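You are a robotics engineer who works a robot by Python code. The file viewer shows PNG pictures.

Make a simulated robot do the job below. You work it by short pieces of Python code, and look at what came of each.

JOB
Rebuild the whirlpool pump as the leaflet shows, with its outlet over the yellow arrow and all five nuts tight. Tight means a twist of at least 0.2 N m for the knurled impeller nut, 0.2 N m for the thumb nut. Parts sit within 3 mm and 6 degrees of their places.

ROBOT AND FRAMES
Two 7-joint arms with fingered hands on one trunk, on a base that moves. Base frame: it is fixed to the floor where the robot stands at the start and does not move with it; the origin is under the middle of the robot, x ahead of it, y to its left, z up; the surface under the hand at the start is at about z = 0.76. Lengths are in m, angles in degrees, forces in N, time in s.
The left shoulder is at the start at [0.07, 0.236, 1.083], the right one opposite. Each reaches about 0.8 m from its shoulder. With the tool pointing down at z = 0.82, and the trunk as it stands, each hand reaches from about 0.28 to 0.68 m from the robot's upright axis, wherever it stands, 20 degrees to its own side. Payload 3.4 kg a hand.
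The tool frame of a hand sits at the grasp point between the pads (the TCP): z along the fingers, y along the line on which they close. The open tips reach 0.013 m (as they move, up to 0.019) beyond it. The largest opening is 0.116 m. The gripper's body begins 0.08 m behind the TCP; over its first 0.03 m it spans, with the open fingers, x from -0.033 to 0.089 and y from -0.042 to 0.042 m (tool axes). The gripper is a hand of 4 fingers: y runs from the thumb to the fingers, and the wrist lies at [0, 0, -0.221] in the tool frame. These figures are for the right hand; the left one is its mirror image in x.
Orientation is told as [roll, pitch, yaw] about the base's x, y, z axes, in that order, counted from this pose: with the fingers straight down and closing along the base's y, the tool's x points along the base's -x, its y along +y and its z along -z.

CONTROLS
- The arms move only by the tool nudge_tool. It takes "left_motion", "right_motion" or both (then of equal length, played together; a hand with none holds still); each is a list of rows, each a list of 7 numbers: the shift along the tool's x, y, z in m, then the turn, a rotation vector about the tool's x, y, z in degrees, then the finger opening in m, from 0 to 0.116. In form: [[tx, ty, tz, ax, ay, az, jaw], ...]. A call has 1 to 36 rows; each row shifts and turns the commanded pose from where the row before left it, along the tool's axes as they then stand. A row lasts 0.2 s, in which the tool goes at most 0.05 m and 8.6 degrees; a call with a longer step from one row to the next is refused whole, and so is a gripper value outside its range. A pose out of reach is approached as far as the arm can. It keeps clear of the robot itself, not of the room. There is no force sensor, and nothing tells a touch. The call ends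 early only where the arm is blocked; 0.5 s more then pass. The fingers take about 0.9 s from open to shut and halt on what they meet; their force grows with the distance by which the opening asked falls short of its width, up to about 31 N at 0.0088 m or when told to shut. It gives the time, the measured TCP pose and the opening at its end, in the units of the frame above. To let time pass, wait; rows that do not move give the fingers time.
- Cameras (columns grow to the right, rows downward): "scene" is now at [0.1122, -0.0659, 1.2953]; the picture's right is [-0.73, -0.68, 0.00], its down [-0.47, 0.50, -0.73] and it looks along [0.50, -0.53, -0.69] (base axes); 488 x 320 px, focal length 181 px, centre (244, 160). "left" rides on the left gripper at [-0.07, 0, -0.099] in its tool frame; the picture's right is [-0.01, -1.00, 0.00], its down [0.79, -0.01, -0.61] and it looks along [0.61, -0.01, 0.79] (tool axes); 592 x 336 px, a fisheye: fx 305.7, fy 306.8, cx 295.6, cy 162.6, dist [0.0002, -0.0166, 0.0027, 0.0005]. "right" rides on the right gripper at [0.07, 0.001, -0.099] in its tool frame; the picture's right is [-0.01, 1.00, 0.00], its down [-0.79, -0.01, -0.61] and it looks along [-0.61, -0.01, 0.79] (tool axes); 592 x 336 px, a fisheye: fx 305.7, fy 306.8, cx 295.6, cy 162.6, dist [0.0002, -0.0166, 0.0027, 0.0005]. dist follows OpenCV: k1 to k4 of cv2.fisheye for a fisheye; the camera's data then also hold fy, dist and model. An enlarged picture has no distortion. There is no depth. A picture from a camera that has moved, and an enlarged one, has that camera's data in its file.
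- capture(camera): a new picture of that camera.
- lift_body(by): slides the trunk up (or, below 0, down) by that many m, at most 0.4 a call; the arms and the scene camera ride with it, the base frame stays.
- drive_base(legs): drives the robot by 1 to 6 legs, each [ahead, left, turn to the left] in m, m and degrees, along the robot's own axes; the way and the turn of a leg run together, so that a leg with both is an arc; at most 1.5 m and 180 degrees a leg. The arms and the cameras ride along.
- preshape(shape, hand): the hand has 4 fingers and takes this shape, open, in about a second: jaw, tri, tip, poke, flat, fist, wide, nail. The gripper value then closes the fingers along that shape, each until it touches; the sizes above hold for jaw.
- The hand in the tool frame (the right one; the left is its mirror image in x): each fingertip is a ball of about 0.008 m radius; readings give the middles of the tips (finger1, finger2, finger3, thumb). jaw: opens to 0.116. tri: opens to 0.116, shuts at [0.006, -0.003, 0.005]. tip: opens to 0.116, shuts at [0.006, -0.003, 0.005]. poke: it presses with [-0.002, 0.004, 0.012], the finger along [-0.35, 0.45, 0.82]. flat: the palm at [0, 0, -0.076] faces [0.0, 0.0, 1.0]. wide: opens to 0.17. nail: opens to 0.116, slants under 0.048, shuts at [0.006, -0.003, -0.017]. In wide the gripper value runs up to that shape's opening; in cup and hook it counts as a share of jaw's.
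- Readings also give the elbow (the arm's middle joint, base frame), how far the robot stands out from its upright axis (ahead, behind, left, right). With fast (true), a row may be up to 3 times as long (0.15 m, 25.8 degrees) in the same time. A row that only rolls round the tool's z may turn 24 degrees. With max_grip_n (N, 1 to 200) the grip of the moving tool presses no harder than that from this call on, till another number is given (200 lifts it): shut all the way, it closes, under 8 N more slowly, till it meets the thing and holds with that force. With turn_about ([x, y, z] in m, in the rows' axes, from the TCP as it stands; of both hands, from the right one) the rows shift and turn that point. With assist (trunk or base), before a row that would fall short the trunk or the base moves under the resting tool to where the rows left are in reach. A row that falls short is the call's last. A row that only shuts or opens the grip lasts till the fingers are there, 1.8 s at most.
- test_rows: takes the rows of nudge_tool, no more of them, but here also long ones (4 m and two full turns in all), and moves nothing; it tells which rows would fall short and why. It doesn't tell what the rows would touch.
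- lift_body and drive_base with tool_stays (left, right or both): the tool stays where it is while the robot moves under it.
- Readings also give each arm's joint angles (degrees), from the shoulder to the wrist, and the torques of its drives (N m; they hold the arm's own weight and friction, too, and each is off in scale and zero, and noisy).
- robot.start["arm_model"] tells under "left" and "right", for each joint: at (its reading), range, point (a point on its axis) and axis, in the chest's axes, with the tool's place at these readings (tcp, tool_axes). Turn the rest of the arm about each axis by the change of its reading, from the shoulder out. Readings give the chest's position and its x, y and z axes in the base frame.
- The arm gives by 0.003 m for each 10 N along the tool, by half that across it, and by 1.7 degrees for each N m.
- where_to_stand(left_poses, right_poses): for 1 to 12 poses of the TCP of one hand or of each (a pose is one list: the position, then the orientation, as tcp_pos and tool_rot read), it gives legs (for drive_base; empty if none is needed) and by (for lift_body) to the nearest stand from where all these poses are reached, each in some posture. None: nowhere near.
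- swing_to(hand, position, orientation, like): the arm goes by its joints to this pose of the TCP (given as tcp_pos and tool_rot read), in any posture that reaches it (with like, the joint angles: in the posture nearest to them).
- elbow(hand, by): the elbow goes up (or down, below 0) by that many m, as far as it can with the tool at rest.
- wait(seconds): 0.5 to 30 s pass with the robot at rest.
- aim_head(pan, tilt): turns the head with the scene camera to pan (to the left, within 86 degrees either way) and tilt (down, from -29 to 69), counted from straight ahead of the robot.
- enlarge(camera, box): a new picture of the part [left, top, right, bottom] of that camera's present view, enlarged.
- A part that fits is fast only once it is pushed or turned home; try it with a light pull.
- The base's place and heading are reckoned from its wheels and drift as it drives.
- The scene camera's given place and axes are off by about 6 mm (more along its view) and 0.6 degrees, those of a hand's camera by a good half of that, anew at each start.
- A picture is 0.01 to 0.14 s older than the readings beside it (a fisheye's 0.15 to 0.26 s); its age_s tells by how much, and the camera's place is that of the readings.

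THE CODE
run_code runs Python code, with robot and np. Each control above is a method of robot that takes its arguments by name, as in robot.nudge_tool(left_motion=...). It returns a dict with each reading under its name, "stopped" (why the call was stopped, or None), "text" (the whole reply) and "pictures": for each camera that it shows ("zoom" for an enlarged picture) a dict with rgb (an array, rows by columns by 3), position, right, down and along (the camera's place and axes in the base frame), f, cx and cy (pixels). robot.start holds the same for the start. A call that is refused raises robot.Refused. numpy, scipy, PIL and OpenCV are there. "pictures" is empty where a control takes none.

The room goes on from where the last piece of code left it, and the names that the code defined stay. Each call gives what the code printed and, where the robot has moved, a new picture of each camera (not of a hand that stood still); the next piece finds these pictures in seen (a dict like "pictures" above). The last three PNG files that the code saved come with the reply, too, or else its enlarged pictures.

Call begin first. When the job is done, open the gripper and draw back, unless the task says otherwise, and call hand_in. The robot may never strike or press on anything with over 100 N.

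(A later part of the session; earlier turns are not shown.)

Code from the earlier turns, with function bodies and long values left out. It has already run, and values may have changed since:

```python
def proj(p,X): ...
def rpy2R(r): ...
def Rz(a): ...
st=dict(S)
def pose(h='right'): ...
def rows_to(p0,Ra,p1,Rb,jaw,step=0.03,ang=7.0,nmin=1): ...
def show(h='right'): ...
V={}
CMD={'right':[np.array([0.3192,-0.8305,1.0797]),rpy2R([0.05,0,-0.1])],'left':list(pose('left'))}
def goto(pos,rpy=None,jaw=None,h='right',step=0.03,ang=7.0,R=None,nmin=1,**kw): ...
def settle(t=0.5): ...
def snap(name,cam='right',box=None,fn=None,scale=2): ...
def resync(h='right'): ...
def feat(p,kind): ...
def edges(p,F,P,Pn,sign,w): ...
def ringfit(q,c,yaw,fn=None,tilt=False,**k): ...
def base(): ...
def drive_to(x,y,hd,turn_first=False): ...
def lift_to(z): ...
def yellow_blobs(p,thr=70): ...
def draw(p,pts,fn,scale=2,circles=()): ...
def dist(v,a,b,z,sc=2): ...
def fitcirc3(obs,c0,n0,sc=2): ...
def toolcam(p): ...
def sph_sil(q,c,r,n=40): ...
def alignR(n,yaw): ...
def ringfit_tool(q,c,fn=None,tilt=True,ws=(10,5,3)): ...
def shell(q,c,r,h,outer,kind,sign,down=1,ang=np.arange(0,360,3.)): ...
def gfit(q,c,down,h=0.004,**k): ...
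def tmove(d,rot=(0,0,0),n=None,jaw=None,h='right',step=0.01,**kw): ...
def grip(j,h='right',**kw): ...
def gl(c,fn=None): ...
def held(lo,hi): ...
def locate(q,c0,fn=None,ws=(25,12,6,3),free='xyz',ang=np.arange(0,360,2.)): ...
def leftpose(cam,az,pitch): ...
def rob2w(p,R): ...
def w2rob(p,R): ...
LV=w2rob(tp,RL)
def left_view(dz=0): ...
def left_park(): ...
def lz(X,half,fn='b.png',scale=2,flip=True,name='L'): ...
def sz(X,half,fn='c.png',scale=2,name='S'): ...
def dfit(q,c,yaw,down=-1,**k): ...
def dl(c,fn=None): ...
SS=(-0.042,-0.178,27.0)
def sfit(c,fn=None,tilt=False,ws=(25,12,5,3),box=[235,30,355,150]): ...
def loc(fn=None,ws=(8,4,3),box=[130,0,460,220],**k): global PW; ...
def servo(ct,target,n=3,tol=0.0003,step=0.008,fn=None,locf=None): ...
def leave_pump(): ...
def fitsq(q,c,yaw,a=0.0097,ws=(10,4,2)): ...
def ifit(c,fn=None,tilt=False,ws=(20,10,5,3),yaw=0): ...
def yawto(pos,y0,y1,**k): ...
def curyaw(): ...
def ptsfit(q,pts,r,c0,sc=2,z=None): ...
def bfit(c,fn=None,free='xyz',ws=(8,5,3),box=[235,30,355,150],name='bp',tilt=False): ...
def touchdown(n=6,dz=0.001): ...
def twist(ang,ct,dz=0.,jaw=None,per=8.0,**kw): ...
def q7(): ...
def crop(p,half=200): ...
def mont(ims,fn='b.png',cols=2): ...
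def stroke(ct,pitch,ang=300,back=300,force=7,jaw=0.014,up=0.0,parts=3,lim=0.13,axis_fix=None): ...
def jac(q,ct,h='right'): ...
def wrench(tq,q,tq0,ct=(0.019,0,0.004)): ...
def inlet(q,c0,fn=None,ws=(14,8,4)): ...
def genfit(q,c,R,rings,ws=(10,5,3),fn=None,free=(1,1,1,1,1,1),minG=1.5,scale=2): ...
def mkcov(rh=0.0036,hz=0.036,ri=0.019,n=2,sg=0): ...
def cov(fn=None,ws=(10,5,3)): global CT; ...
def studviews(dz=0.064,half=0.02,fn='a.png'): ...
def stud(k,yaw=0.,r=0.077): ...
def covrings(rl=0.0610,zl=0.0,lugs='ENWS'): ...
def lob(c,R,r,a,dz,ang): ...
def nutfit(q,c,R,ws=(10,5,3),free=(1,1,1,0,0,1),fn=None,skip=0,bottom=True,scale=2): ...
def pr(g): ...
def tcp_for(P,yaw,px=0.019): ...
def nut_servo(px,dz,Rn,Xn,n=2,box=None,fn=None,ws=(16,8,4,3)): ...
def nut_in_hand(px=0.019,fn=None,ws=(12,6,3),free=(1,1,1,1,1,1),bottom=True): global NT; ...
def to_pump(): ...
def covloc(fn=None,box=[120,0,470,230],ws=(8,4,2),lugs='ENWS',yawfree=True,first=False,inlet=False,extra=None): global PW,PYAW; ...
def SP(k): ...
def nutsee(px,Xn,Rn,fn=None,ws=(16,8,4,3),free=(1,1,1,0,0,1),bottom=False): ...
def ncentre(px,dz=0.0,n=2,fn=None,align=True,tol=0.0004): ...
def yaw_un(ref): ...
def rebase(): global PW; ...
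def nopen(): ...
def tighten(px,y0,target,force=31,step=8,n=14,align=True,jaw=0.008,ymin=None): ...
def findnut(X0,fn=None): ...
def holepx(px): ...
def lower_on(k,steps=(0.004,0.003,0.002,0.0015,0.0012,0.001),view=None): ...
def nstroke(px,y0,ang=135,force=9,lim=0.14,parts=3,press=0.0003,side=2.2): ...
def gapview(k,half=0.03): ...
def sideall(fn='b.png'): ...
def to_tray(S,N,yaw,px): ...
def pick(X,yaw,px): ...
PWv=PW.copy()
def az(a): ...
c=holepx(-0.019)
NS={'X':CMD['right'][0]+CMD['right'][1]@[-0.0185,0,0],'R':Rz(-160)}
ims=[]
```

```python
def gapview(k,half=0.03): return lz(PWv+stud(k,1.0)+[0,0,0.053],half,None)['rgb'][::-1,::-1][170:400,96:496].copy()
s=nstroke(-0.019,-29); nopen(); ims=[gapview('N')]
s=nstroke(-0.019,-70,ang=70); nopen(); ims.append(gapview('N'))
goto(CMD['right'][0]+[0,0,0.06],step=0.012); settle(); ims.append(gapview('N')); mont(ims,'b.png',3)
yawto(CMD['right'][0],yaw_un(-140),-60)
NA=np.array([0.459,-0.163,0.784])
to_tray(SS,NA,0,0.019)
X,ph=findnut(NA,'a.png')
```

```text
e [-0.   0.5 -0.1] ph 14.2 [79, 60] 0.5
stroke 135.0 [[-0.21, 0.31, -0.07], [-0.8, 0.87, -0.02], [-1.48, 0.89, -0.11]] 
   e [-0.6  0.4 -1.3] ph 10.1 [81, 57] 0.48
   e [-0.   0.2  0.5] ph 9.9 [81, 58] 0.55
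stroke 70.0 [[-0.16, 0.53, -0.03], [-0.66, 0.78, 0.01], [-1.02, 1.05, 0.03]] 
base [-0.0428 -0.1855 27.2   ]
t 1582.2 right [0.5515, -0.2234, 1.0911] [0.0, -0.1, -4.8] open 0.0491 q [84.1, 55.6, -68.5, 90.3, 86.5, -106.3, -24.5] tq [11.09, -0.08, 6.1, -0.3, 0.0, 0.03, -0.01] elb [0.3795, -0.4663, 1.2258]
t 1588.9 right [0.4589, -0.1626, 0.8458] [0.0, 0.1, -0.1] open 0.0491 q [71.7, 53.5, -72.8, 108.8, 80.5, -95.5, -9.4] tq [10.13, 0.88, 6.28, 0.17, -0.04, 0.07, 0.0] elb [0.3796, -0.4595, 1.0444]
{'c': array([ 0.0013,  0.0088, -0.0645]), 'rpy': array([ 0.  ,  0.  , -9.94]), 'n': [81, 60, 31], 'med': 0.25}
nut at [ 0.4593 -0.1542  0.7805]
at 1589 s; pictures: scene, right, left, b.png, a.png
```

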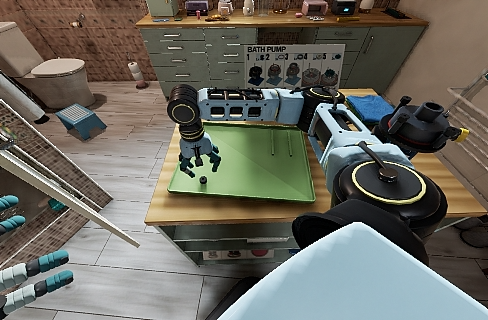

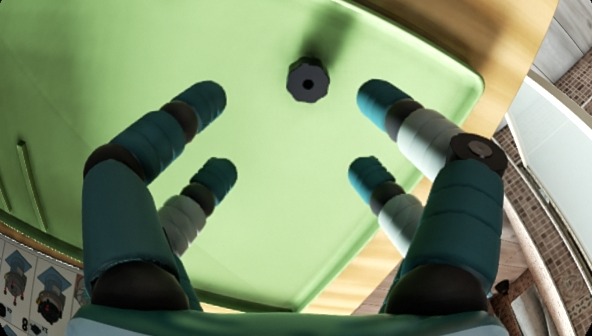

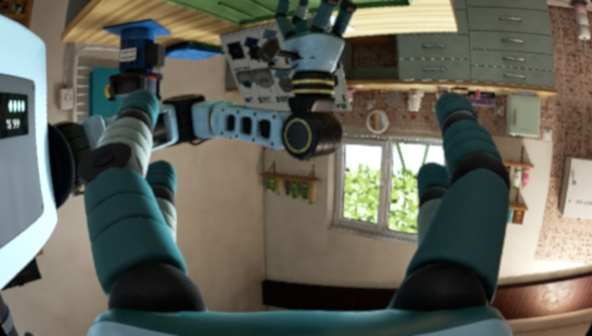

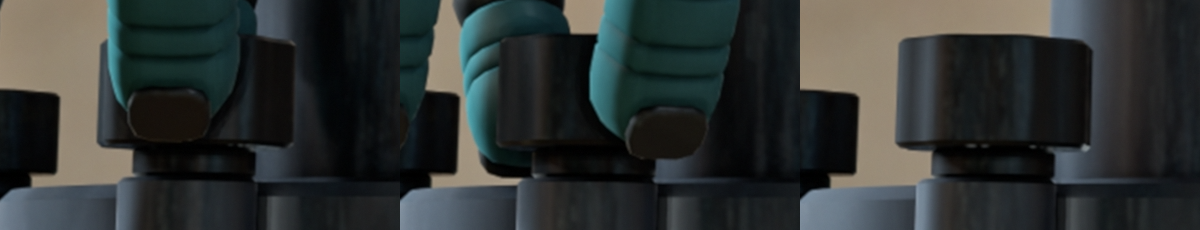

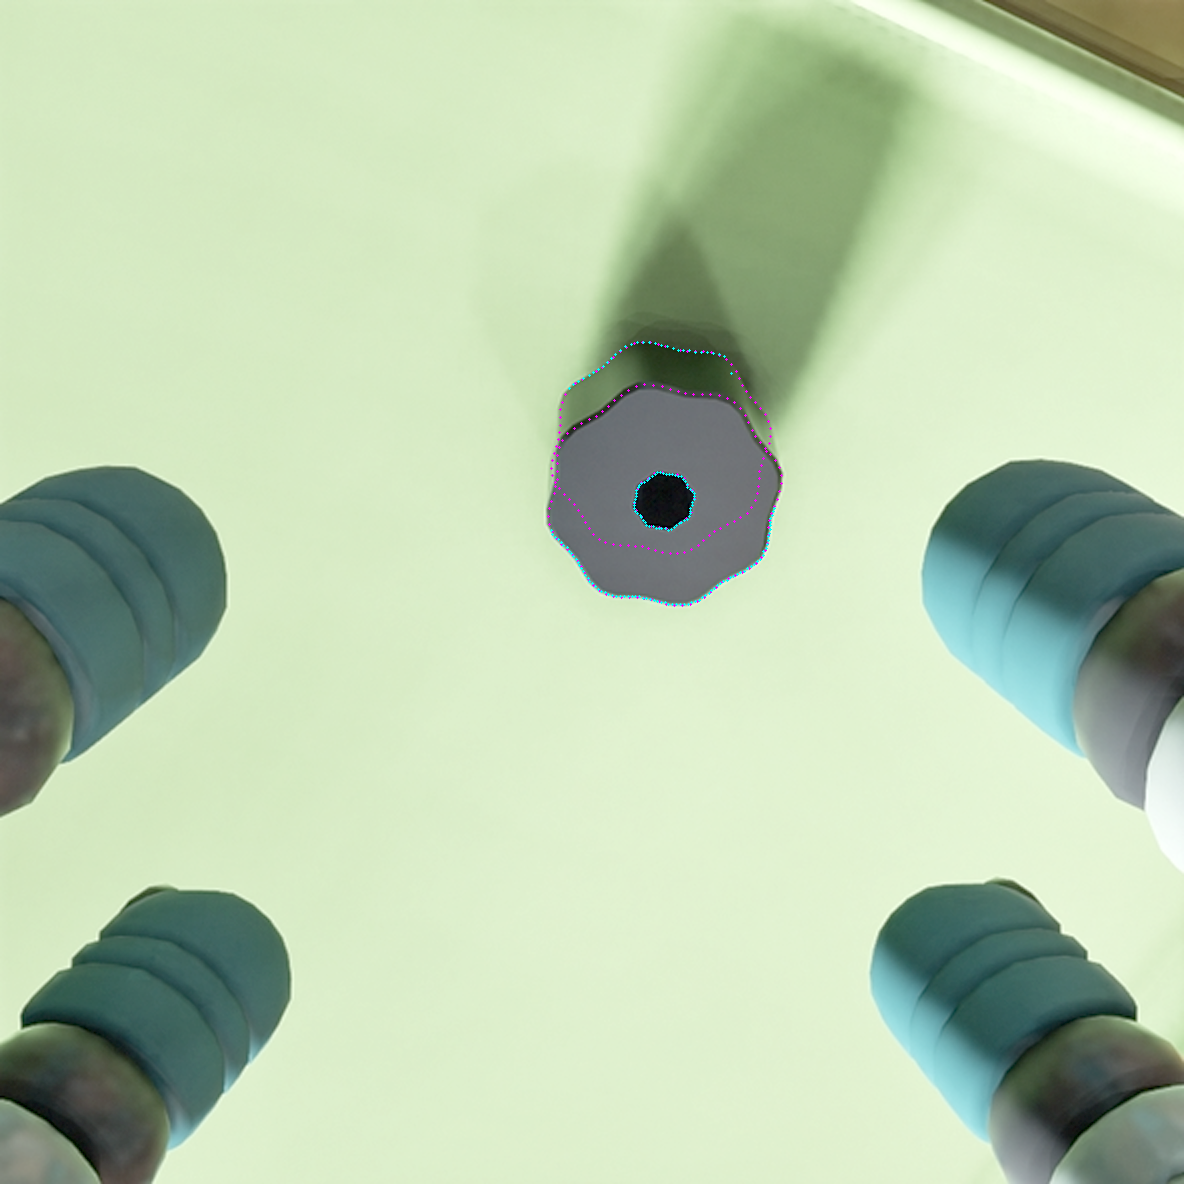

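```python
pick(X,-10,0.0187)
to_pump(); holepx(0.019)
PW=PWv.copy(); g=covloc('c.png',first=True,lugs='S'); 
```

```text
{'c': array([-0.0185,  0.0038, -0.023 ]), 'rpy': array([ 0.  ,  0.  , -9.82]), 'n': [81, 60, 16], 'med': 0.49}
 e [-1.42  0.46 -2.39] rel yaw 0.5 [81, 60, 26] 0.61 [11.03, 1.81, 6.06]
 e [ 0.63 -0.62 -0.09] rel yaw 0.9 [76, 60, 28] 0.65 [10.62, 1.77, 5.8]
 e [ 0.64 -0.6  -0.15] rel yaw 0.8 [76, 60, 25] 0.6 [10.69, 1.52, 6.33]
 e [-0.24  0.15  0.95] rel yaw 0.7 [76, 60, 24] 0.7 [10.93, 1.76, 6.14]
opening 0.0217 [[0.0188, 0.0199, 0.0057], [-0.0183, 0.0162, 0.0033], [-0.0186, -0.0177, 0.0034], [0.018, -0.0184, 0.0044]]
hole [19.1  1.2 -0.5] 5199
[[0.0188, 0.0186, 0.0039], [-0.0188, 0.0114, 0.0023], [-0.0182, -0.0135, 0.002], [0.0174, -0.0178, 0.0042]] 0.0208
hole [19.3  1.1 -0.5] 5082
base [-0.1409 -0.4524 -3.    ]
t 1611.7 right [0.3653, -0.7378, 1.0844] [0.0, -0.1, -32.9] open 0.0197 q [84.0, 48.0, -69.2, 89.4, 85.5, -106.0, -20.1] tq [11.7, 0.32, 6.19, -0.39, -0.01, 0.04, -0.03] elb [0.1125, -0.8947, 1.2211]
hole [20.7  1.4 -0.5] 4695
PW [ 0.3444 -0.8125  0.9218] yaw 1.28 [26, 155] 0.48
at 1614 s; pictures: scene, right, left, a.png, c.png
```

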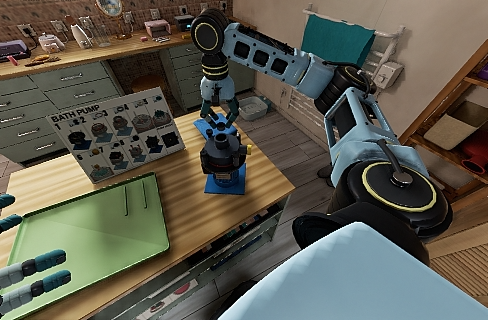

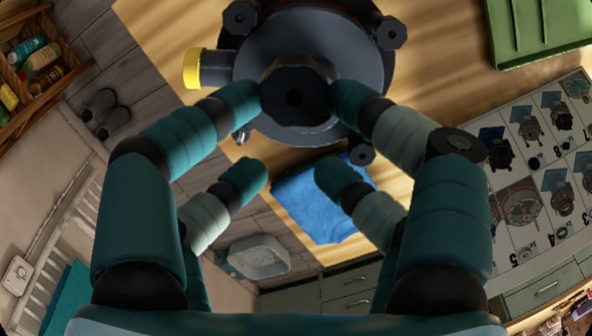

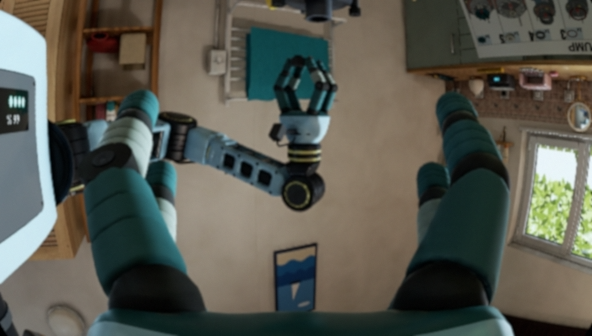

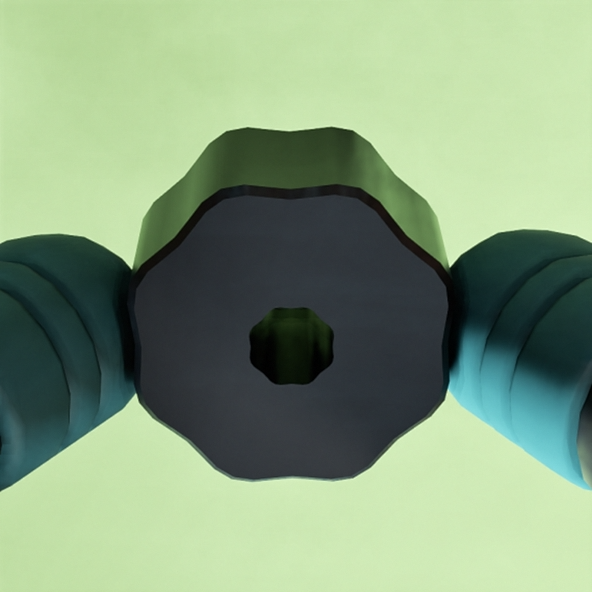

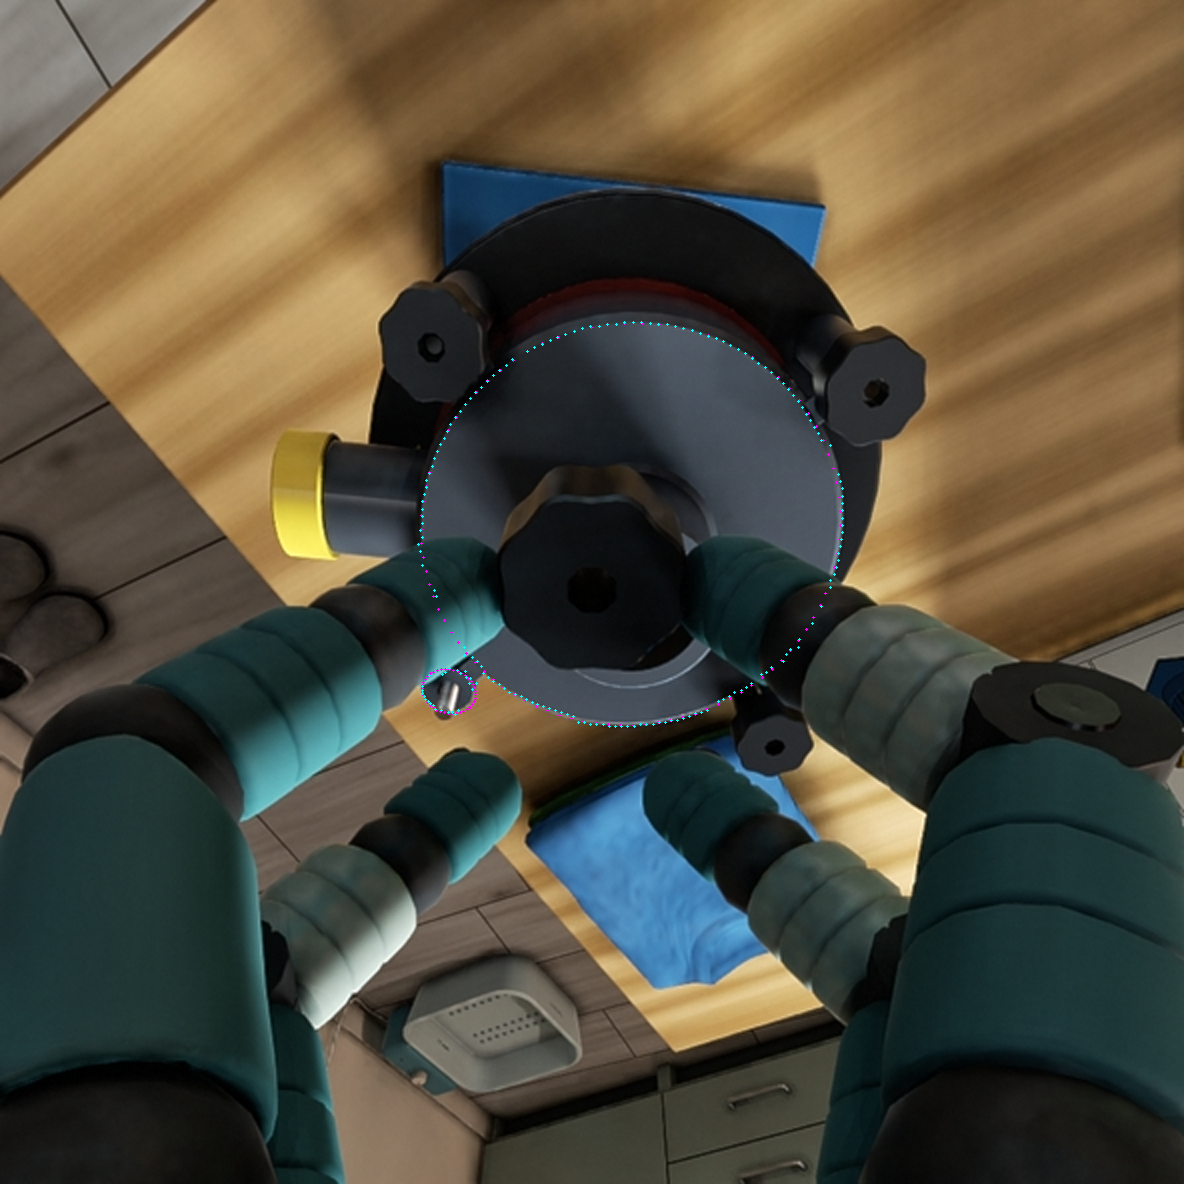

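```python
PWv=PW.copy()
def left_view2(a,dz=0.008):
    p,R=rob2w(*LV); c=PWv*[1,1,0]; p=c+Rz(a)@(p-c)+[0,0,dz]; R=Rz(a)@R
    rows=rows_to(*CMD['left'],p,R,0.116,0.04,8.0); print([l for l in robot.test_rows(left_motion=rows[:36])['text'].split('\n')][:3])
    goto(p,R=R,h='left',step=0.04,ang=8.0); settle()
left_view2(15)
c=holepx(0.019)
yS=-152
goto(SP('S')-rpy2R([0,0,-100])@[c[0],c[1],0]+[0,0,0.075],-100,step=0.025,ang=8.5)
goto(SP('S')-rpy2R([0,0,yS])@[c[0],c[1],0]+[0,0,0.05],yS,step=0.02,ang=8.5)
goto(CMD['right'][0]-[0,0,0.05-0.018-0.016],step=0.01); settle(); show('right'); c=holepx(0.019)
snap('nh',box=[245,10,345,130],fn='a.png',scale=1)
lz(SP('S')+[0,0,0.006],0.024,'b.png',scale=1.5)
print(proj(toolcam(V['nh']),[c,c+[0,0,0.046]]), SP('S')-V['L']['position'])
```

```text
['left hand would fall short: row 2, 3, 4 (row 2: joint 4 at its end (1 is at the shoulder); short by 0.019 m and 1.0 degrees; another posture of the arm reaches the last pose; with assist the robot looks for a place from which the rows are in reach)', 'left fingertips at the last pose, as now bent (base frame): [[0.15, -0.626, 0.964], [0.157, -0.642, 0.998], [0.276, -0.584, 0.998], [0.268, -0.568, 0.964]]']
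DEVIATION [  0.0107   0.1699   0.1758   0.4094   0.0445 -12.4237] ['left hand out of reach, approached as far as the arm can: row 2 (row 2: joint 4 at its end (1 is at the shoulder); short by 0.019 m and 1.0 degrees)', "left joints allow a turn about the tool's z of: [250.0, -100.0]"]
hole [20.8  1.6 -0.5] 4442
t 1620.9 right [0.3161, -0.8988, 1.0164] [0.0, 0.0, -151.8] open 0.0206 q [69.0, 71.0, -64.1, 91.4, 83.4, -96.0, 77.3] tq [9.42, 2.96, 6.45, -0.2, 0.03, 0.09, -0.07] elb [0.018, -0.9515, 1.2123]
hole [22.   1.8 -0.5] 4451
[[300.9147 436.9677]
 [301.247  251.3084]] [ 0.1405 -0.5735 -0.1604]
at 1621 s; pictures: scene, right, left, a.png, b.png
```

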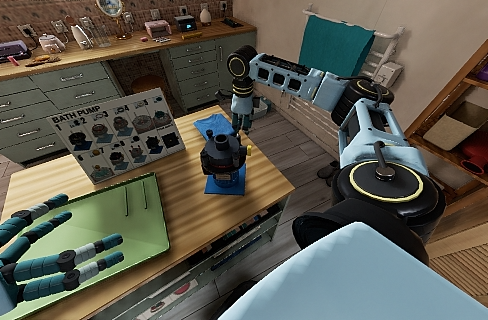

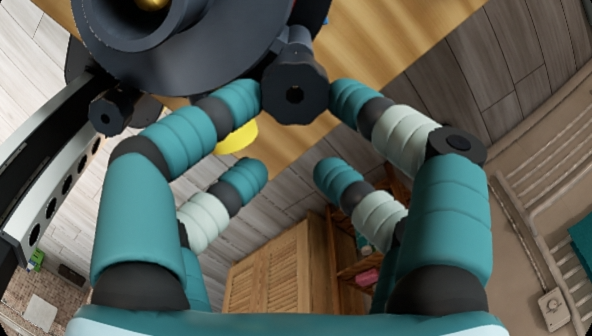

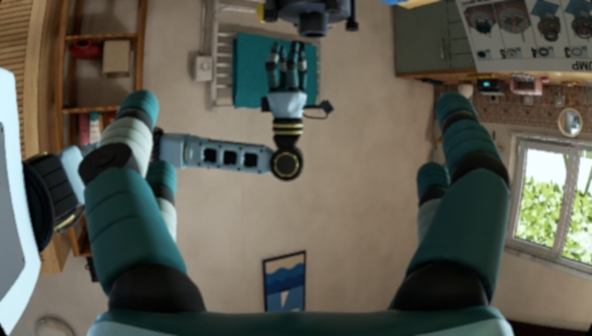

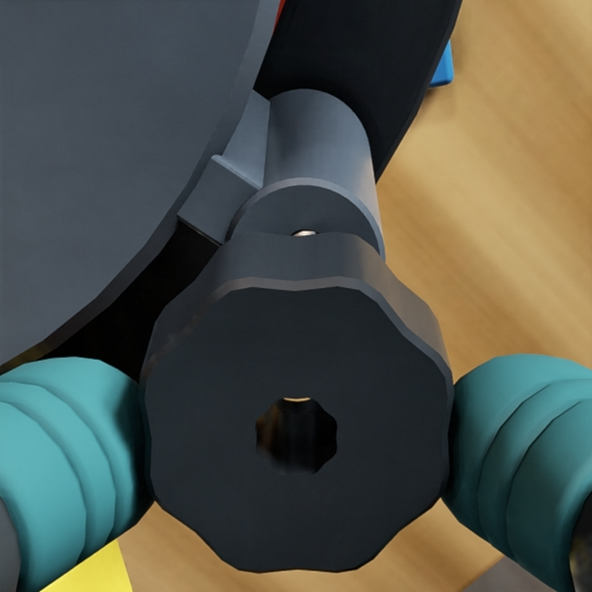

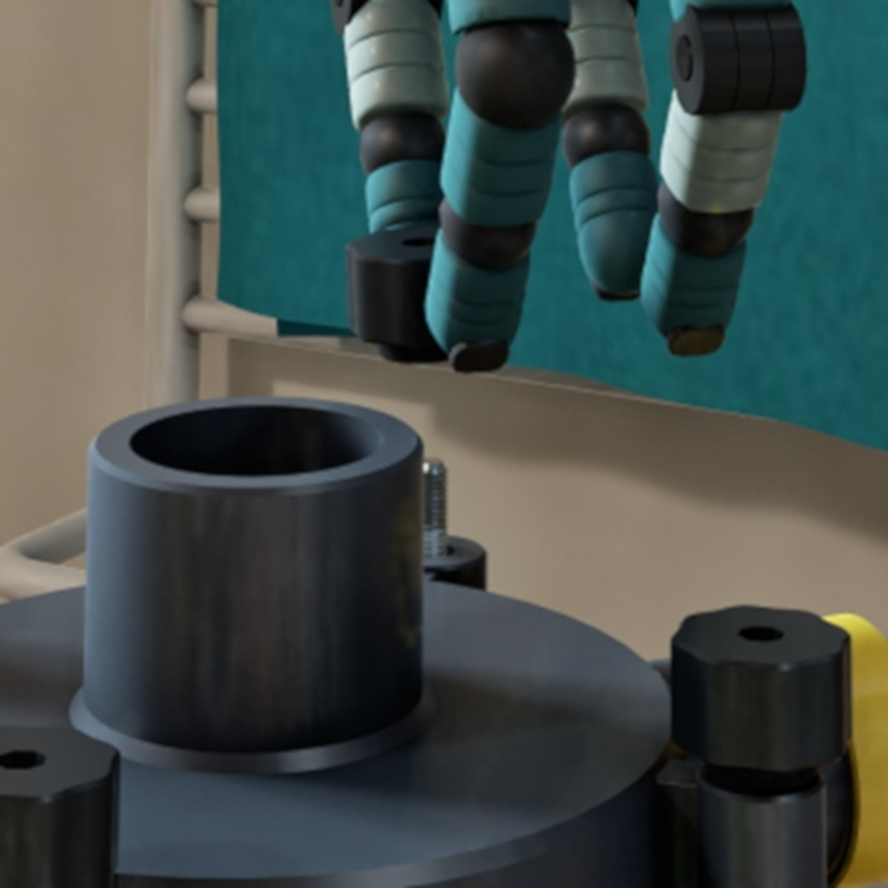

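```python
resync('left')
goto(CMD['right'][0]-0.0008*az(28)+0.0007*az(-62)-[0,0,0.013],step=0.005)
p,R=rob2w(*LV); goto(p+[0,0,0.008],R=R,h='left',step=0.045,ang=8.0)
c0=PWv*[1,1,0]; p2=c0+Rz(15)@(p-c0)+[0,0,0.008]; R2=Rz(15)@R
t=robot.test_rows(left_motion=rows_to(*CMD['left'],p2,R2,0.116,0.04,8.0))['text']; print(t)
if 'short' not in t.split('\n')[0] or 'no row' in t: goto(p2,R=R2,h='left',step=0.04,ang=8.0)
settle(); show('left'); c=holepx(0.019)
snap('nh',box=[245,10,345,130],fn='a.png',scale=1)
lz(SP('S')+[0,0,0.003],0.024,'b.png',scale=1.5); print(SP('S')-V['L']['position'])
```

```text
every row is in reach
left fingertips at the last pose, as now bent (base frame): [[0.148, -0.627, 0.97], [0.156, -0.643, 1.003], [0.275, -0.586, 1.003], [0.267, -0.57, 0.969]]
t 1626.3 left [0.2104, -0.6024, 0.9879] [0.3, 62.0, 116.3] open 0.1159 q [17.9, 21.7, -61.3, 127.9, -164.2, 53.8, 103.6] tq [6.94, -2.46, 2.67, 5.48, -0.14, -0.76, 0.02] elb [0.0429, -0.1506, 0.991]
hole [22.5  1.8 -0.5] 3830
[ 0.1764 -0.3938  0.0086]
at 1626 s; pictures: scene, right, left, a.png, b.png
```

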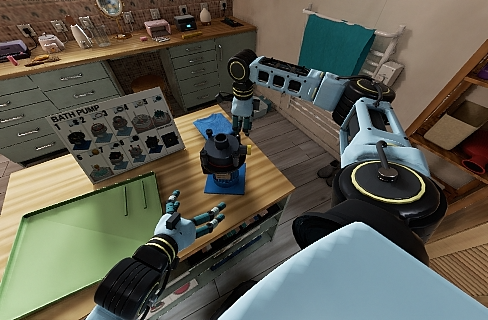

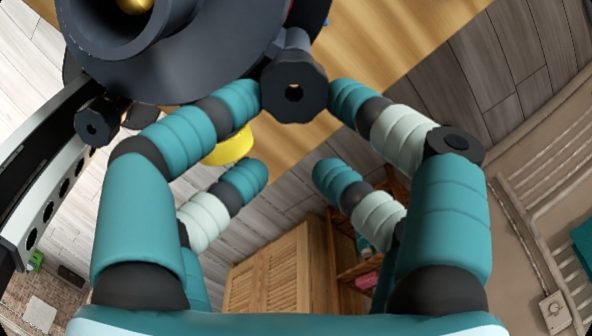

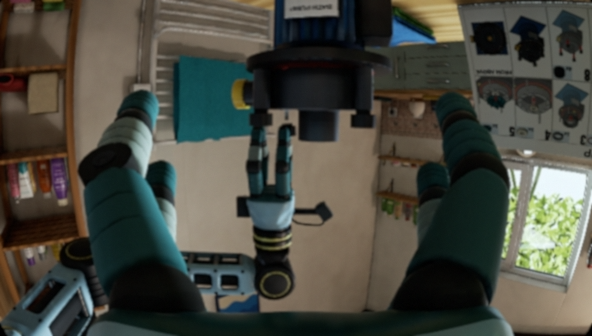

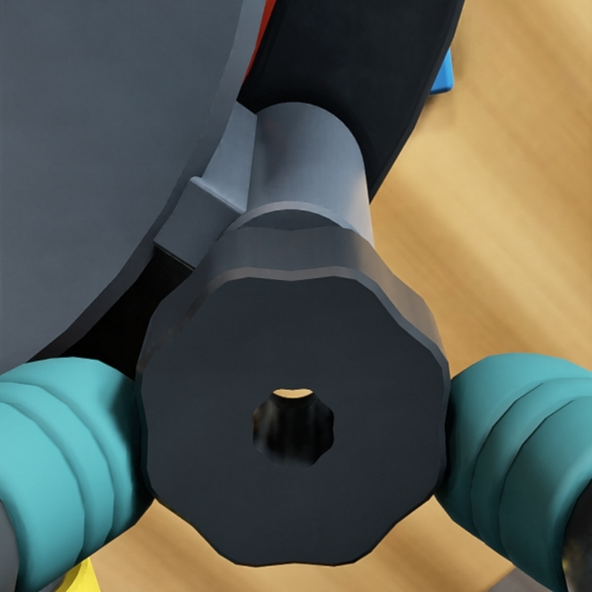

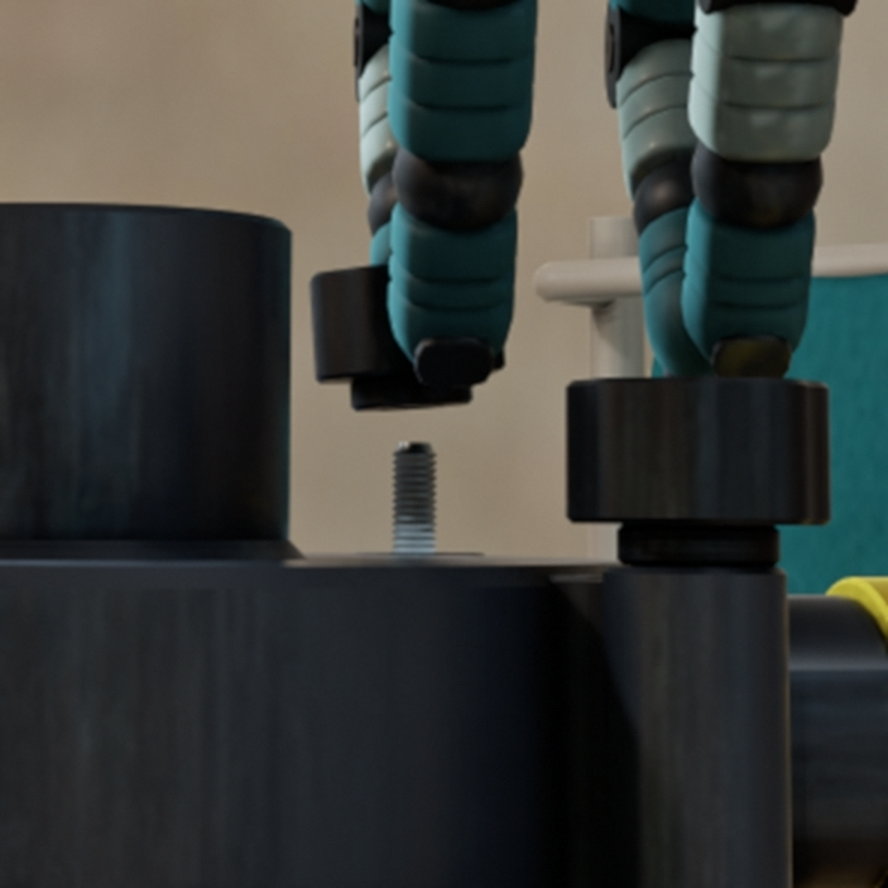

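```python
goto(CMD['right'][0]-0.0008*az(28)-[0,0,0.002])
lower_on('S',steps=(0.005,0.003,0.002,0.0015,0.0012,0.001))
```

```text
0.005 [9.25, 2.96, 6.48, -0.24, 0.03, 0.08, -0.04] [-0.001  -0.0004  0.0008] 0.0193
0.008 [9.08, 2.51, 6.14, -0.11, 0.23, 0.05, -0.08] [-0.0009  0.0006  0.0007] 0.0192
0.01 [9.16, 2.97, 6.29, -0.32, 0.15, 0.09, -0.02] [ 0.0005 -0.0014 -0.    ] 0.0192
0.0115 [9.13, 2.11, 6.45, -0.06, 0.29, 0.17, -0.03] [-0.0005 -0.0001 -0.0004] 0.0192
0.0127 [9.26, 2.1, 6.44, 0.14, 0.39, 0.26, -0.06] [-0.0009 -0.0013  0.0006] 0.0193
0.0137 [9.11, 2.02, 6.07, 0.14, 0.23, 0.46, -0.03] [-0.0005 -0.0012  0.0012] 0.0193
at 1635 s; pictures: scene, right, b.png
```

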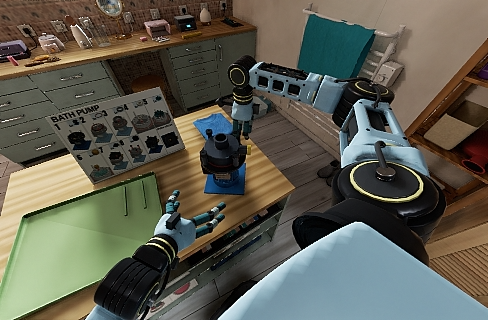

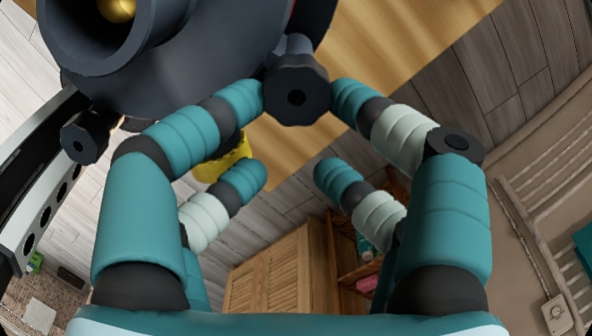

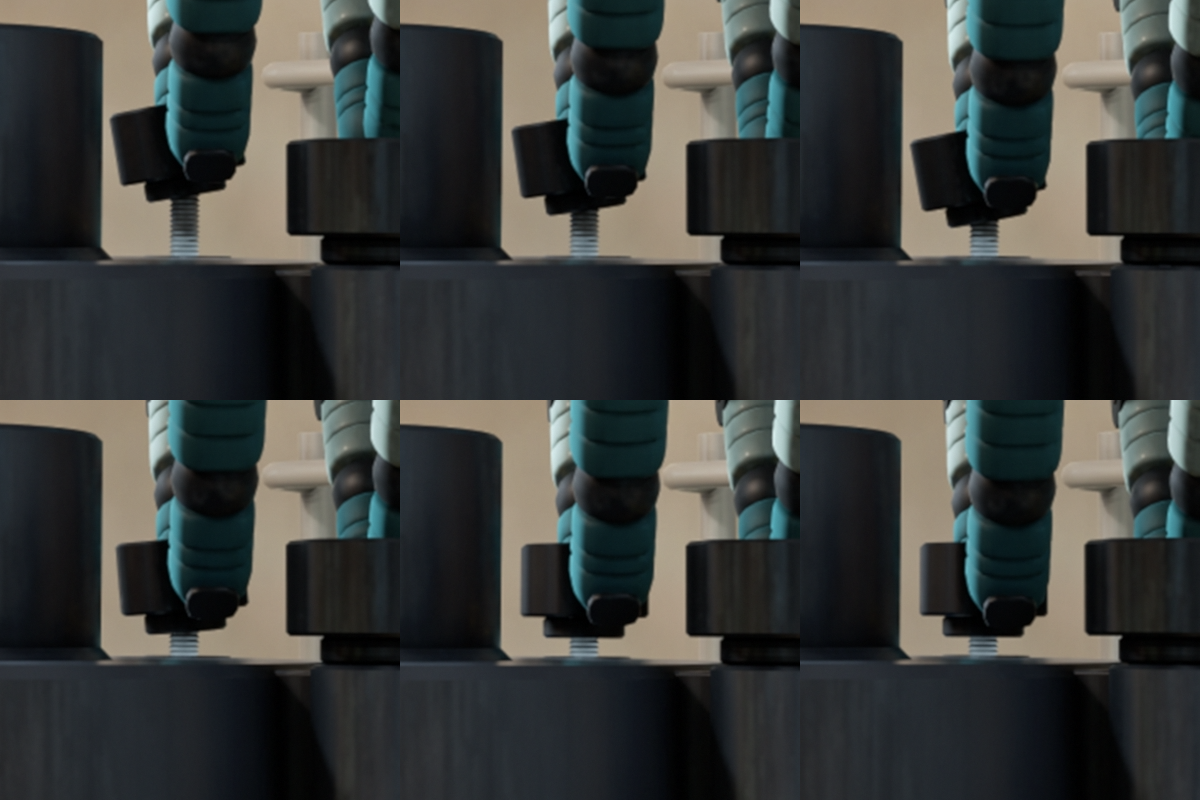

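```python
NS={'X':CMD['right'][0]+CMD['right'][1]@[0.0207,0.002,0],'R':Rz(-152)}
nopen()
ph=ncentre(0.019,fn='c.png',n=2)
twist(-60,[0.019,0]); settle()
ims=[]
for i in range(9):
    s=nstroke(0.019,-29); settle(); ims.append(gapview('S'))
    if s: break
mont(ims,'b.png',3); print(st['chest position'],st['right_joint angles']); show('left')
```

```text
e [ 3.5 -0.9  2.2] ph 1.0 [81, 49] 0.27
   e [-0.  -0.2 -0.1] ph 1.0 [81, 50] 0.29
   e [ 0.4 -0.3 -1.8] ph 13.3 [79, 60] 0.63
   e [ 0.1 -0.3  0.1] ph 13.2 [79, 60] 0.7
stroke 135.0 [[0.48, 0.18, -0.06], [0.08, 0.27, -0.01], [-0.1, 0.53, -0.06]] 
   e [ 1.  -1.6  0.2] ph 16.6 [79, 60] 0.56
   e [-0.2 -0.2 -1. ] ph 16.9 [77, 59] 0.54
stroke 135.0 [[0.19, 0.17, -0.04], [0.19, 0.74, 0.07], [-0.03, 0.91, 0.09]] 
   e [ 0.1 -0.6 -0.1] ph 20.6 [79, 59] 0.58
   e [ 0.5  0.5 -0.2] ph 20.7 [76, 60] 0.6
stroke 135.0 [[0.13, 0.2, 0.0], [0.02, 0.47, -0.02], [-0.1, 0.26, -0.08]] 
   e [ 0.7 -0.3  0.2] ph -6.9 [73, 60] 0.6
   e [0.2 0.1 0.2] ph -7.0 [74, 56] 0.57
stroke 135.0 [[0.41, -0.09, -0.06], [0.63, 0.19, 0.02], [0.39, -0.25, 0.01]] 
   e [ 0.6 -1.2 -0.2] ph 10.5 [79, 58] 0.62
   e [-0.6 -0.1  0.1] ph 10.6 [81, 55] 0.55
stroke 135.0 [[0.31, 0.4, -0.01], [-0.09, 0.64, 0.09], [-0.31, 0.47, 0.04]] 
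   e [ 0.4 -0.9 -0.4] ph 16.2 [81, 57] 0.53
   e [ 0.7  0.2 -0.4] ph 16.2 [80, 58] 0.65
stroke 135.0 [[0.36, 0.08, 0.07], [0.27, 0.52, 0.05], [-0.09, 0.46, -0.03]] 
   e [ 0.6 -0.4  0.5] ph 21.3 [77, 60] 0.6
stroke 135.0 [[0.29, 0.1, -0.02], [0.09, 0.13, 0.03], [0.14, 0.06, -0.03]] 
   e [ 0.8 -1.4  0.1] ph -14.7 [74, 60] 0.6
   e [-0.3 -0.2  0.1] ph -14.7 [74, 59] 0.64
stroke 135.0 [[-0.07, 0.17, -0.05], [0.1, 0.13, -0.01], [0.0, 0.28, -0.02]] 
   e [ 0.6 -1.4  0.2] ph -6.7 [73, 60] 0.6
   e [0.3 0.6 0.1] ph -6.5 [74, 59] 0.55
stroke 135.0 [[0.2, 0.22, -0.03], [0.31, 0.36, -0.04], [-0.24, 0.65, 0.04]] 
[-0.1366, -0.4576, 1.2363] [71.2, 71.2, -71.6, 91.3, 83.9, -90.7, 90.3]
t 1783.2 left [0.2109, -0.6018, 0.9886] [0.3, 61.9, 116.2] open 0.1159 q [17.7, 21.8, -61.2, 127.9, -164.2, 53.7, 103.4] tq [6.53, -2.3, 2.68, 5.56, -0.08, -0.77, -0.01] elb [0.0395, -0.1502, 0.9903]
at 1783 s; pictures: scene, right, c.png, b.png
```

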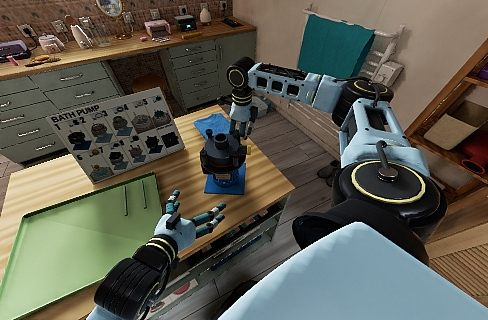

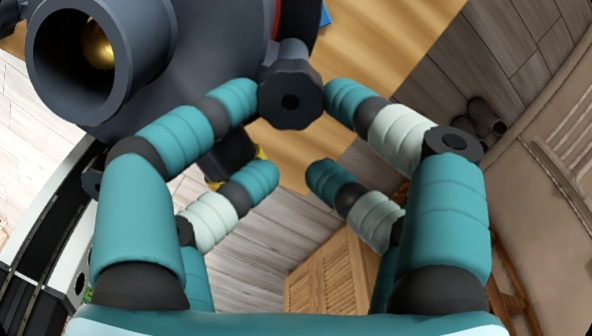

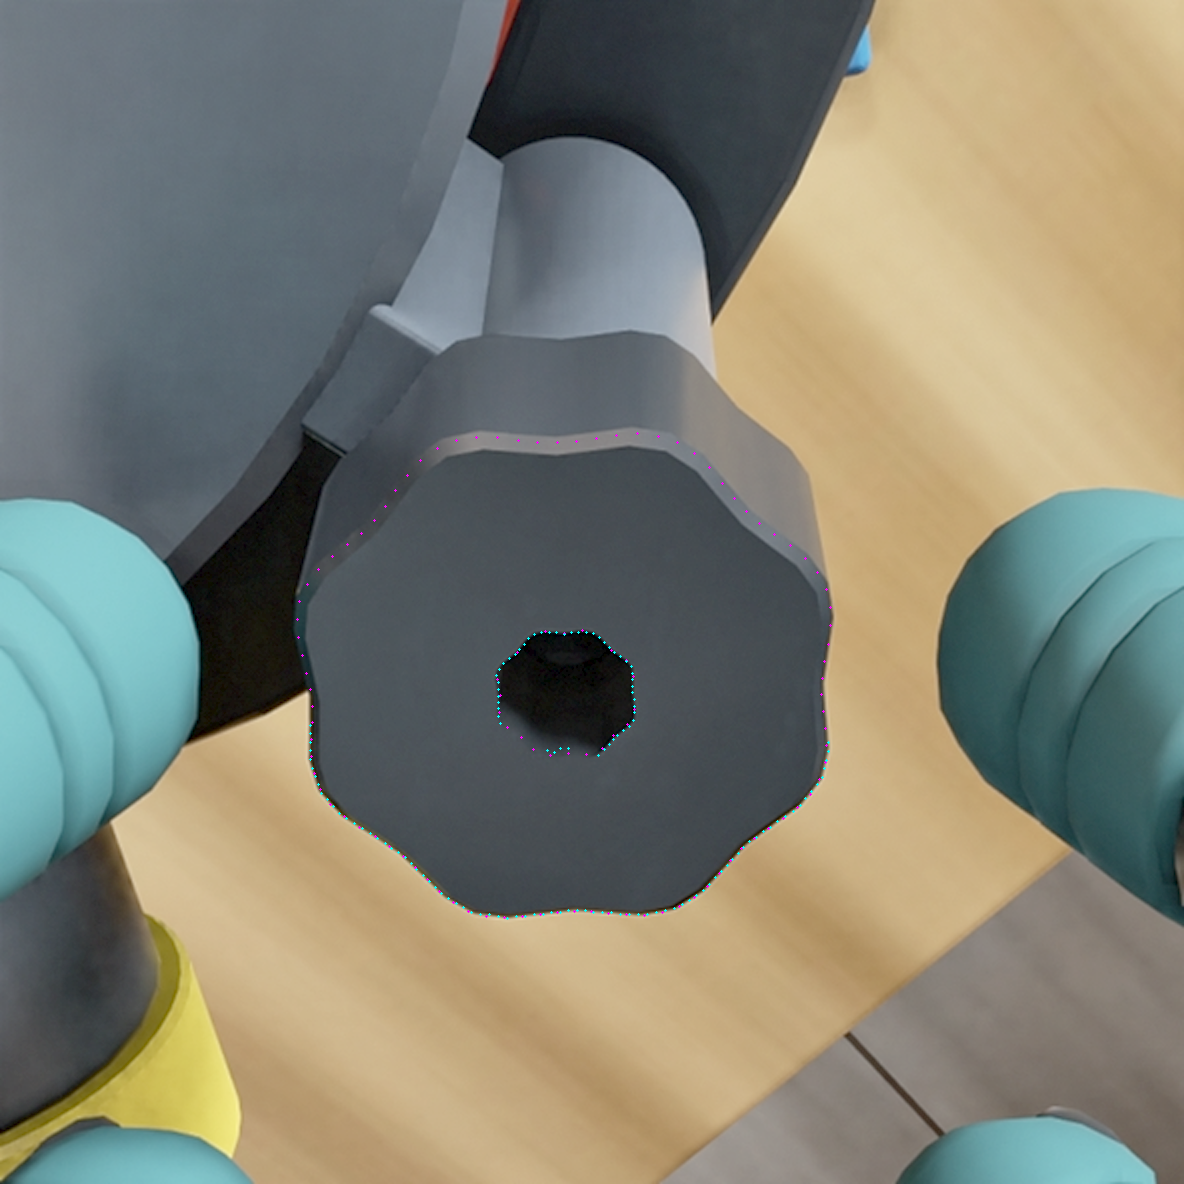

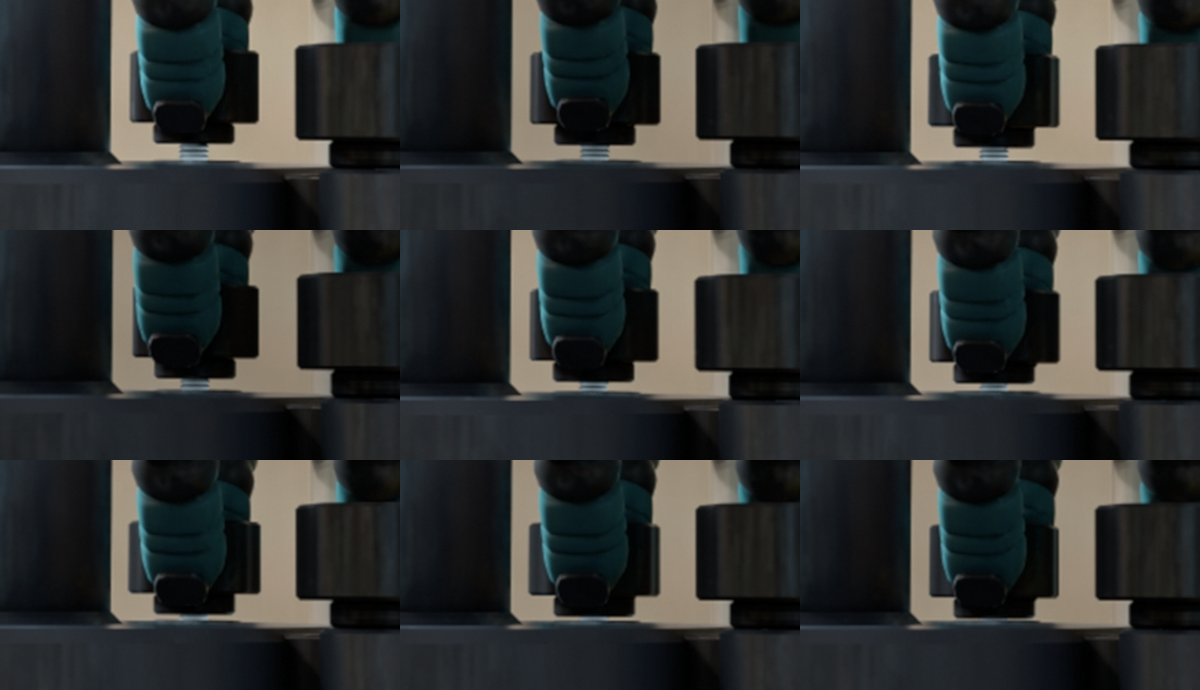

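```python
ims=[]
for i in range(2):
    s=nstroke(0.019,-29); settle(); ims.append(gapview('S'))
    if s: break
h=tighten(0.019,-45,0.08,force=20,step=12,n=9)
ims.append(gapview('S')); mont(ims,'b.png',3)
lz(PWv+[0,0,0.035],0.1,'a.png',scale=1.5)
```

```text
e [ 0.9 -0.6 -0.3] ph -2.1 [77, 60] 0.56
   e [ 0.2  0.1 -0.2] ph -2.1 [79, 60] 0.51
stroke 135.0 [[0.43, 0.22, -0.04], [0.34, 0.66, 0.06], [-0.34, 0.36, 0.0]] 
   e [ 0.6 -0.3  0.2] ph 10.5 [80, 57] 0.66
   e [ 0.7 -0.3  0.2] ph 10.5 [79, 58] 0.71
stroke 135.0 [[0.11, 0.38, -0.01], [0.17, 0.47, 0.02], [0.0, -0.08, -0.02]] 
   e [-0.2 -0.9  0.4] ph 10.5 [66, 59] 0.71
   e [0.3 0.2 0.5] ph 11.5 [81, 58] 0.5
   e [-0.3  0.3  0.1] ph -0.8 [81, 60] 0.85
Traceback (most recent call last):
  File "code154", line 6, in <module>
    h=tighten(0.019,-45,0.08,force=20,step=12,n=9)
  File "code128", line 6, in tighten
    if align and abs(ph)>3: twist(-ph,[px,0]); settle(); ph=ncentre(px,dz=-0.0005,n=1,tol=0.0005)
                                                            ~~~~~~~^^^^^^^^^^^^^^^^^^^^^^^^^^^^^^
  File "code124", line 9, in ncentre
    if not good or np.linalg.norm(e)>0.007: raise RuntimeError('nut fit doubtful')
                                            ^^^^^^^^^^^^^^^^^^^^^^^^^^^^^^^^^^^^^^
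RuntimeError: nut fit doubtful
at 1824 s; pictures: scene, right, 2468_zoom.png, 2471_zoom.png, 2474_zoom.png
```

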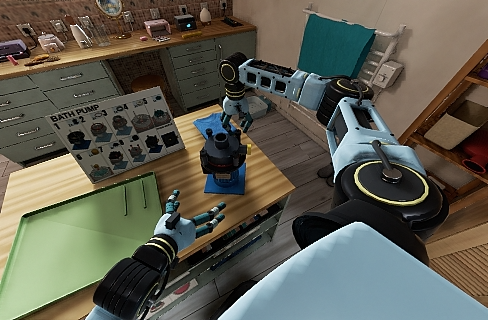

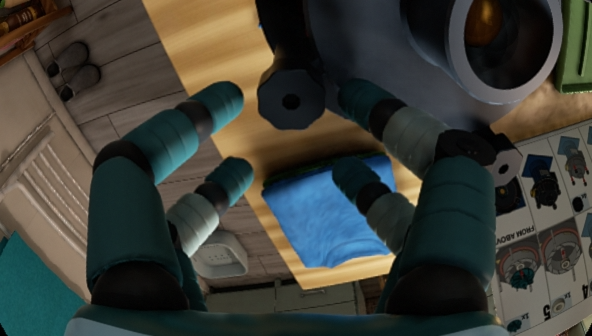

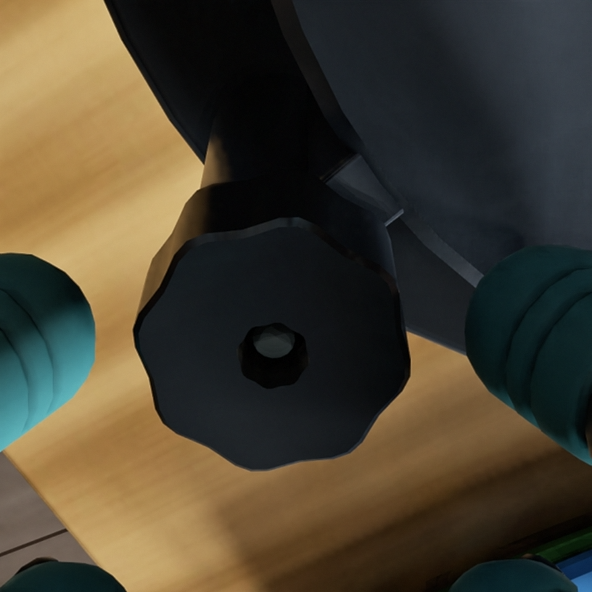

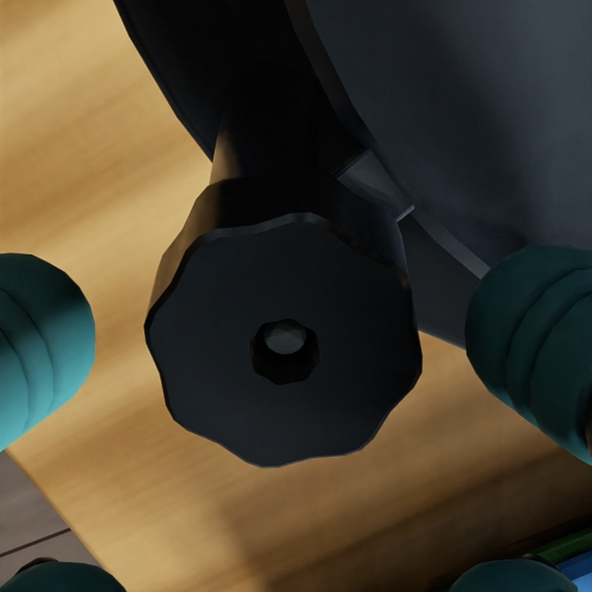

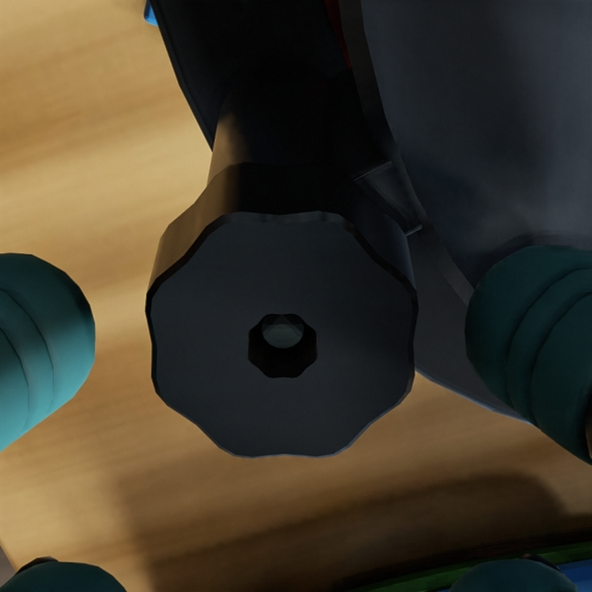

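```python
def ncentre(px,dz=0.0,n=2,fn=None,align=True,tol=0.0004):
    for i in range(n+1):
        NS['X'],NS['R'],g=nutsee(px,NS['X'],NS['R'],fn); e=g['c']+[0,0,dz]-pose()[1]@[px,0,0]
        ph=(g['rpy'][2]-st['right_tool_rot'][2]+22.5)%45-22.5
        good=g['n'][0]>45 and g['n'][1]>30 and g['med']<1.2
        print('   e',(e*1000).round(1),'ph',round(ph,1),g['n'],g['med'])
        if not good or np.linalg.norm(e)>0.007: raise RuntimeError('nut fit doubtful')
        if i==n or (np.abs(e[:2]).max()<tol and abs(e[2])<0.0008): break
        goto(CMD['right'][0]+e,step=0.005,nmin=2); settle()
    return ph
h=tighten(0.019,-35,0.08,force=20,step=12,n=10)
ims.append(gapview('S')); mont(ims,'b.png',3)
lz(PWv+[0,0,0.035],0.1,'a.png',scale=1.5)
```

```text
e [0.5 0.2 0.1] ph 0.2 [79, 60] 0.81
  0 J7 0.09 M 0.08 F [-0.5  0.6 -6.2] nut turned 6.8 in tool [18.8  0.2 -1. ] 0.53
  1 J7 0.08 M 0.06 F [-0.6  1.3 -5.2] nut turned 18.1 in tool [18.8  0.2 -1.1] 0.41
  2 J7 0.12 M 0.08 F [-2.1  2.1 -5. ] nut turned 29.5 in tool [19.2 -0.3 -1.1] 0.45
  3 J7 0.1 M 0.09 F [-0.4  0.6 -4.4] nut turned 40.9 in tool [19.1 -0.2 -1.1] 0.37
at 1837 s; pictures: scene, right, b.png, a.png
```

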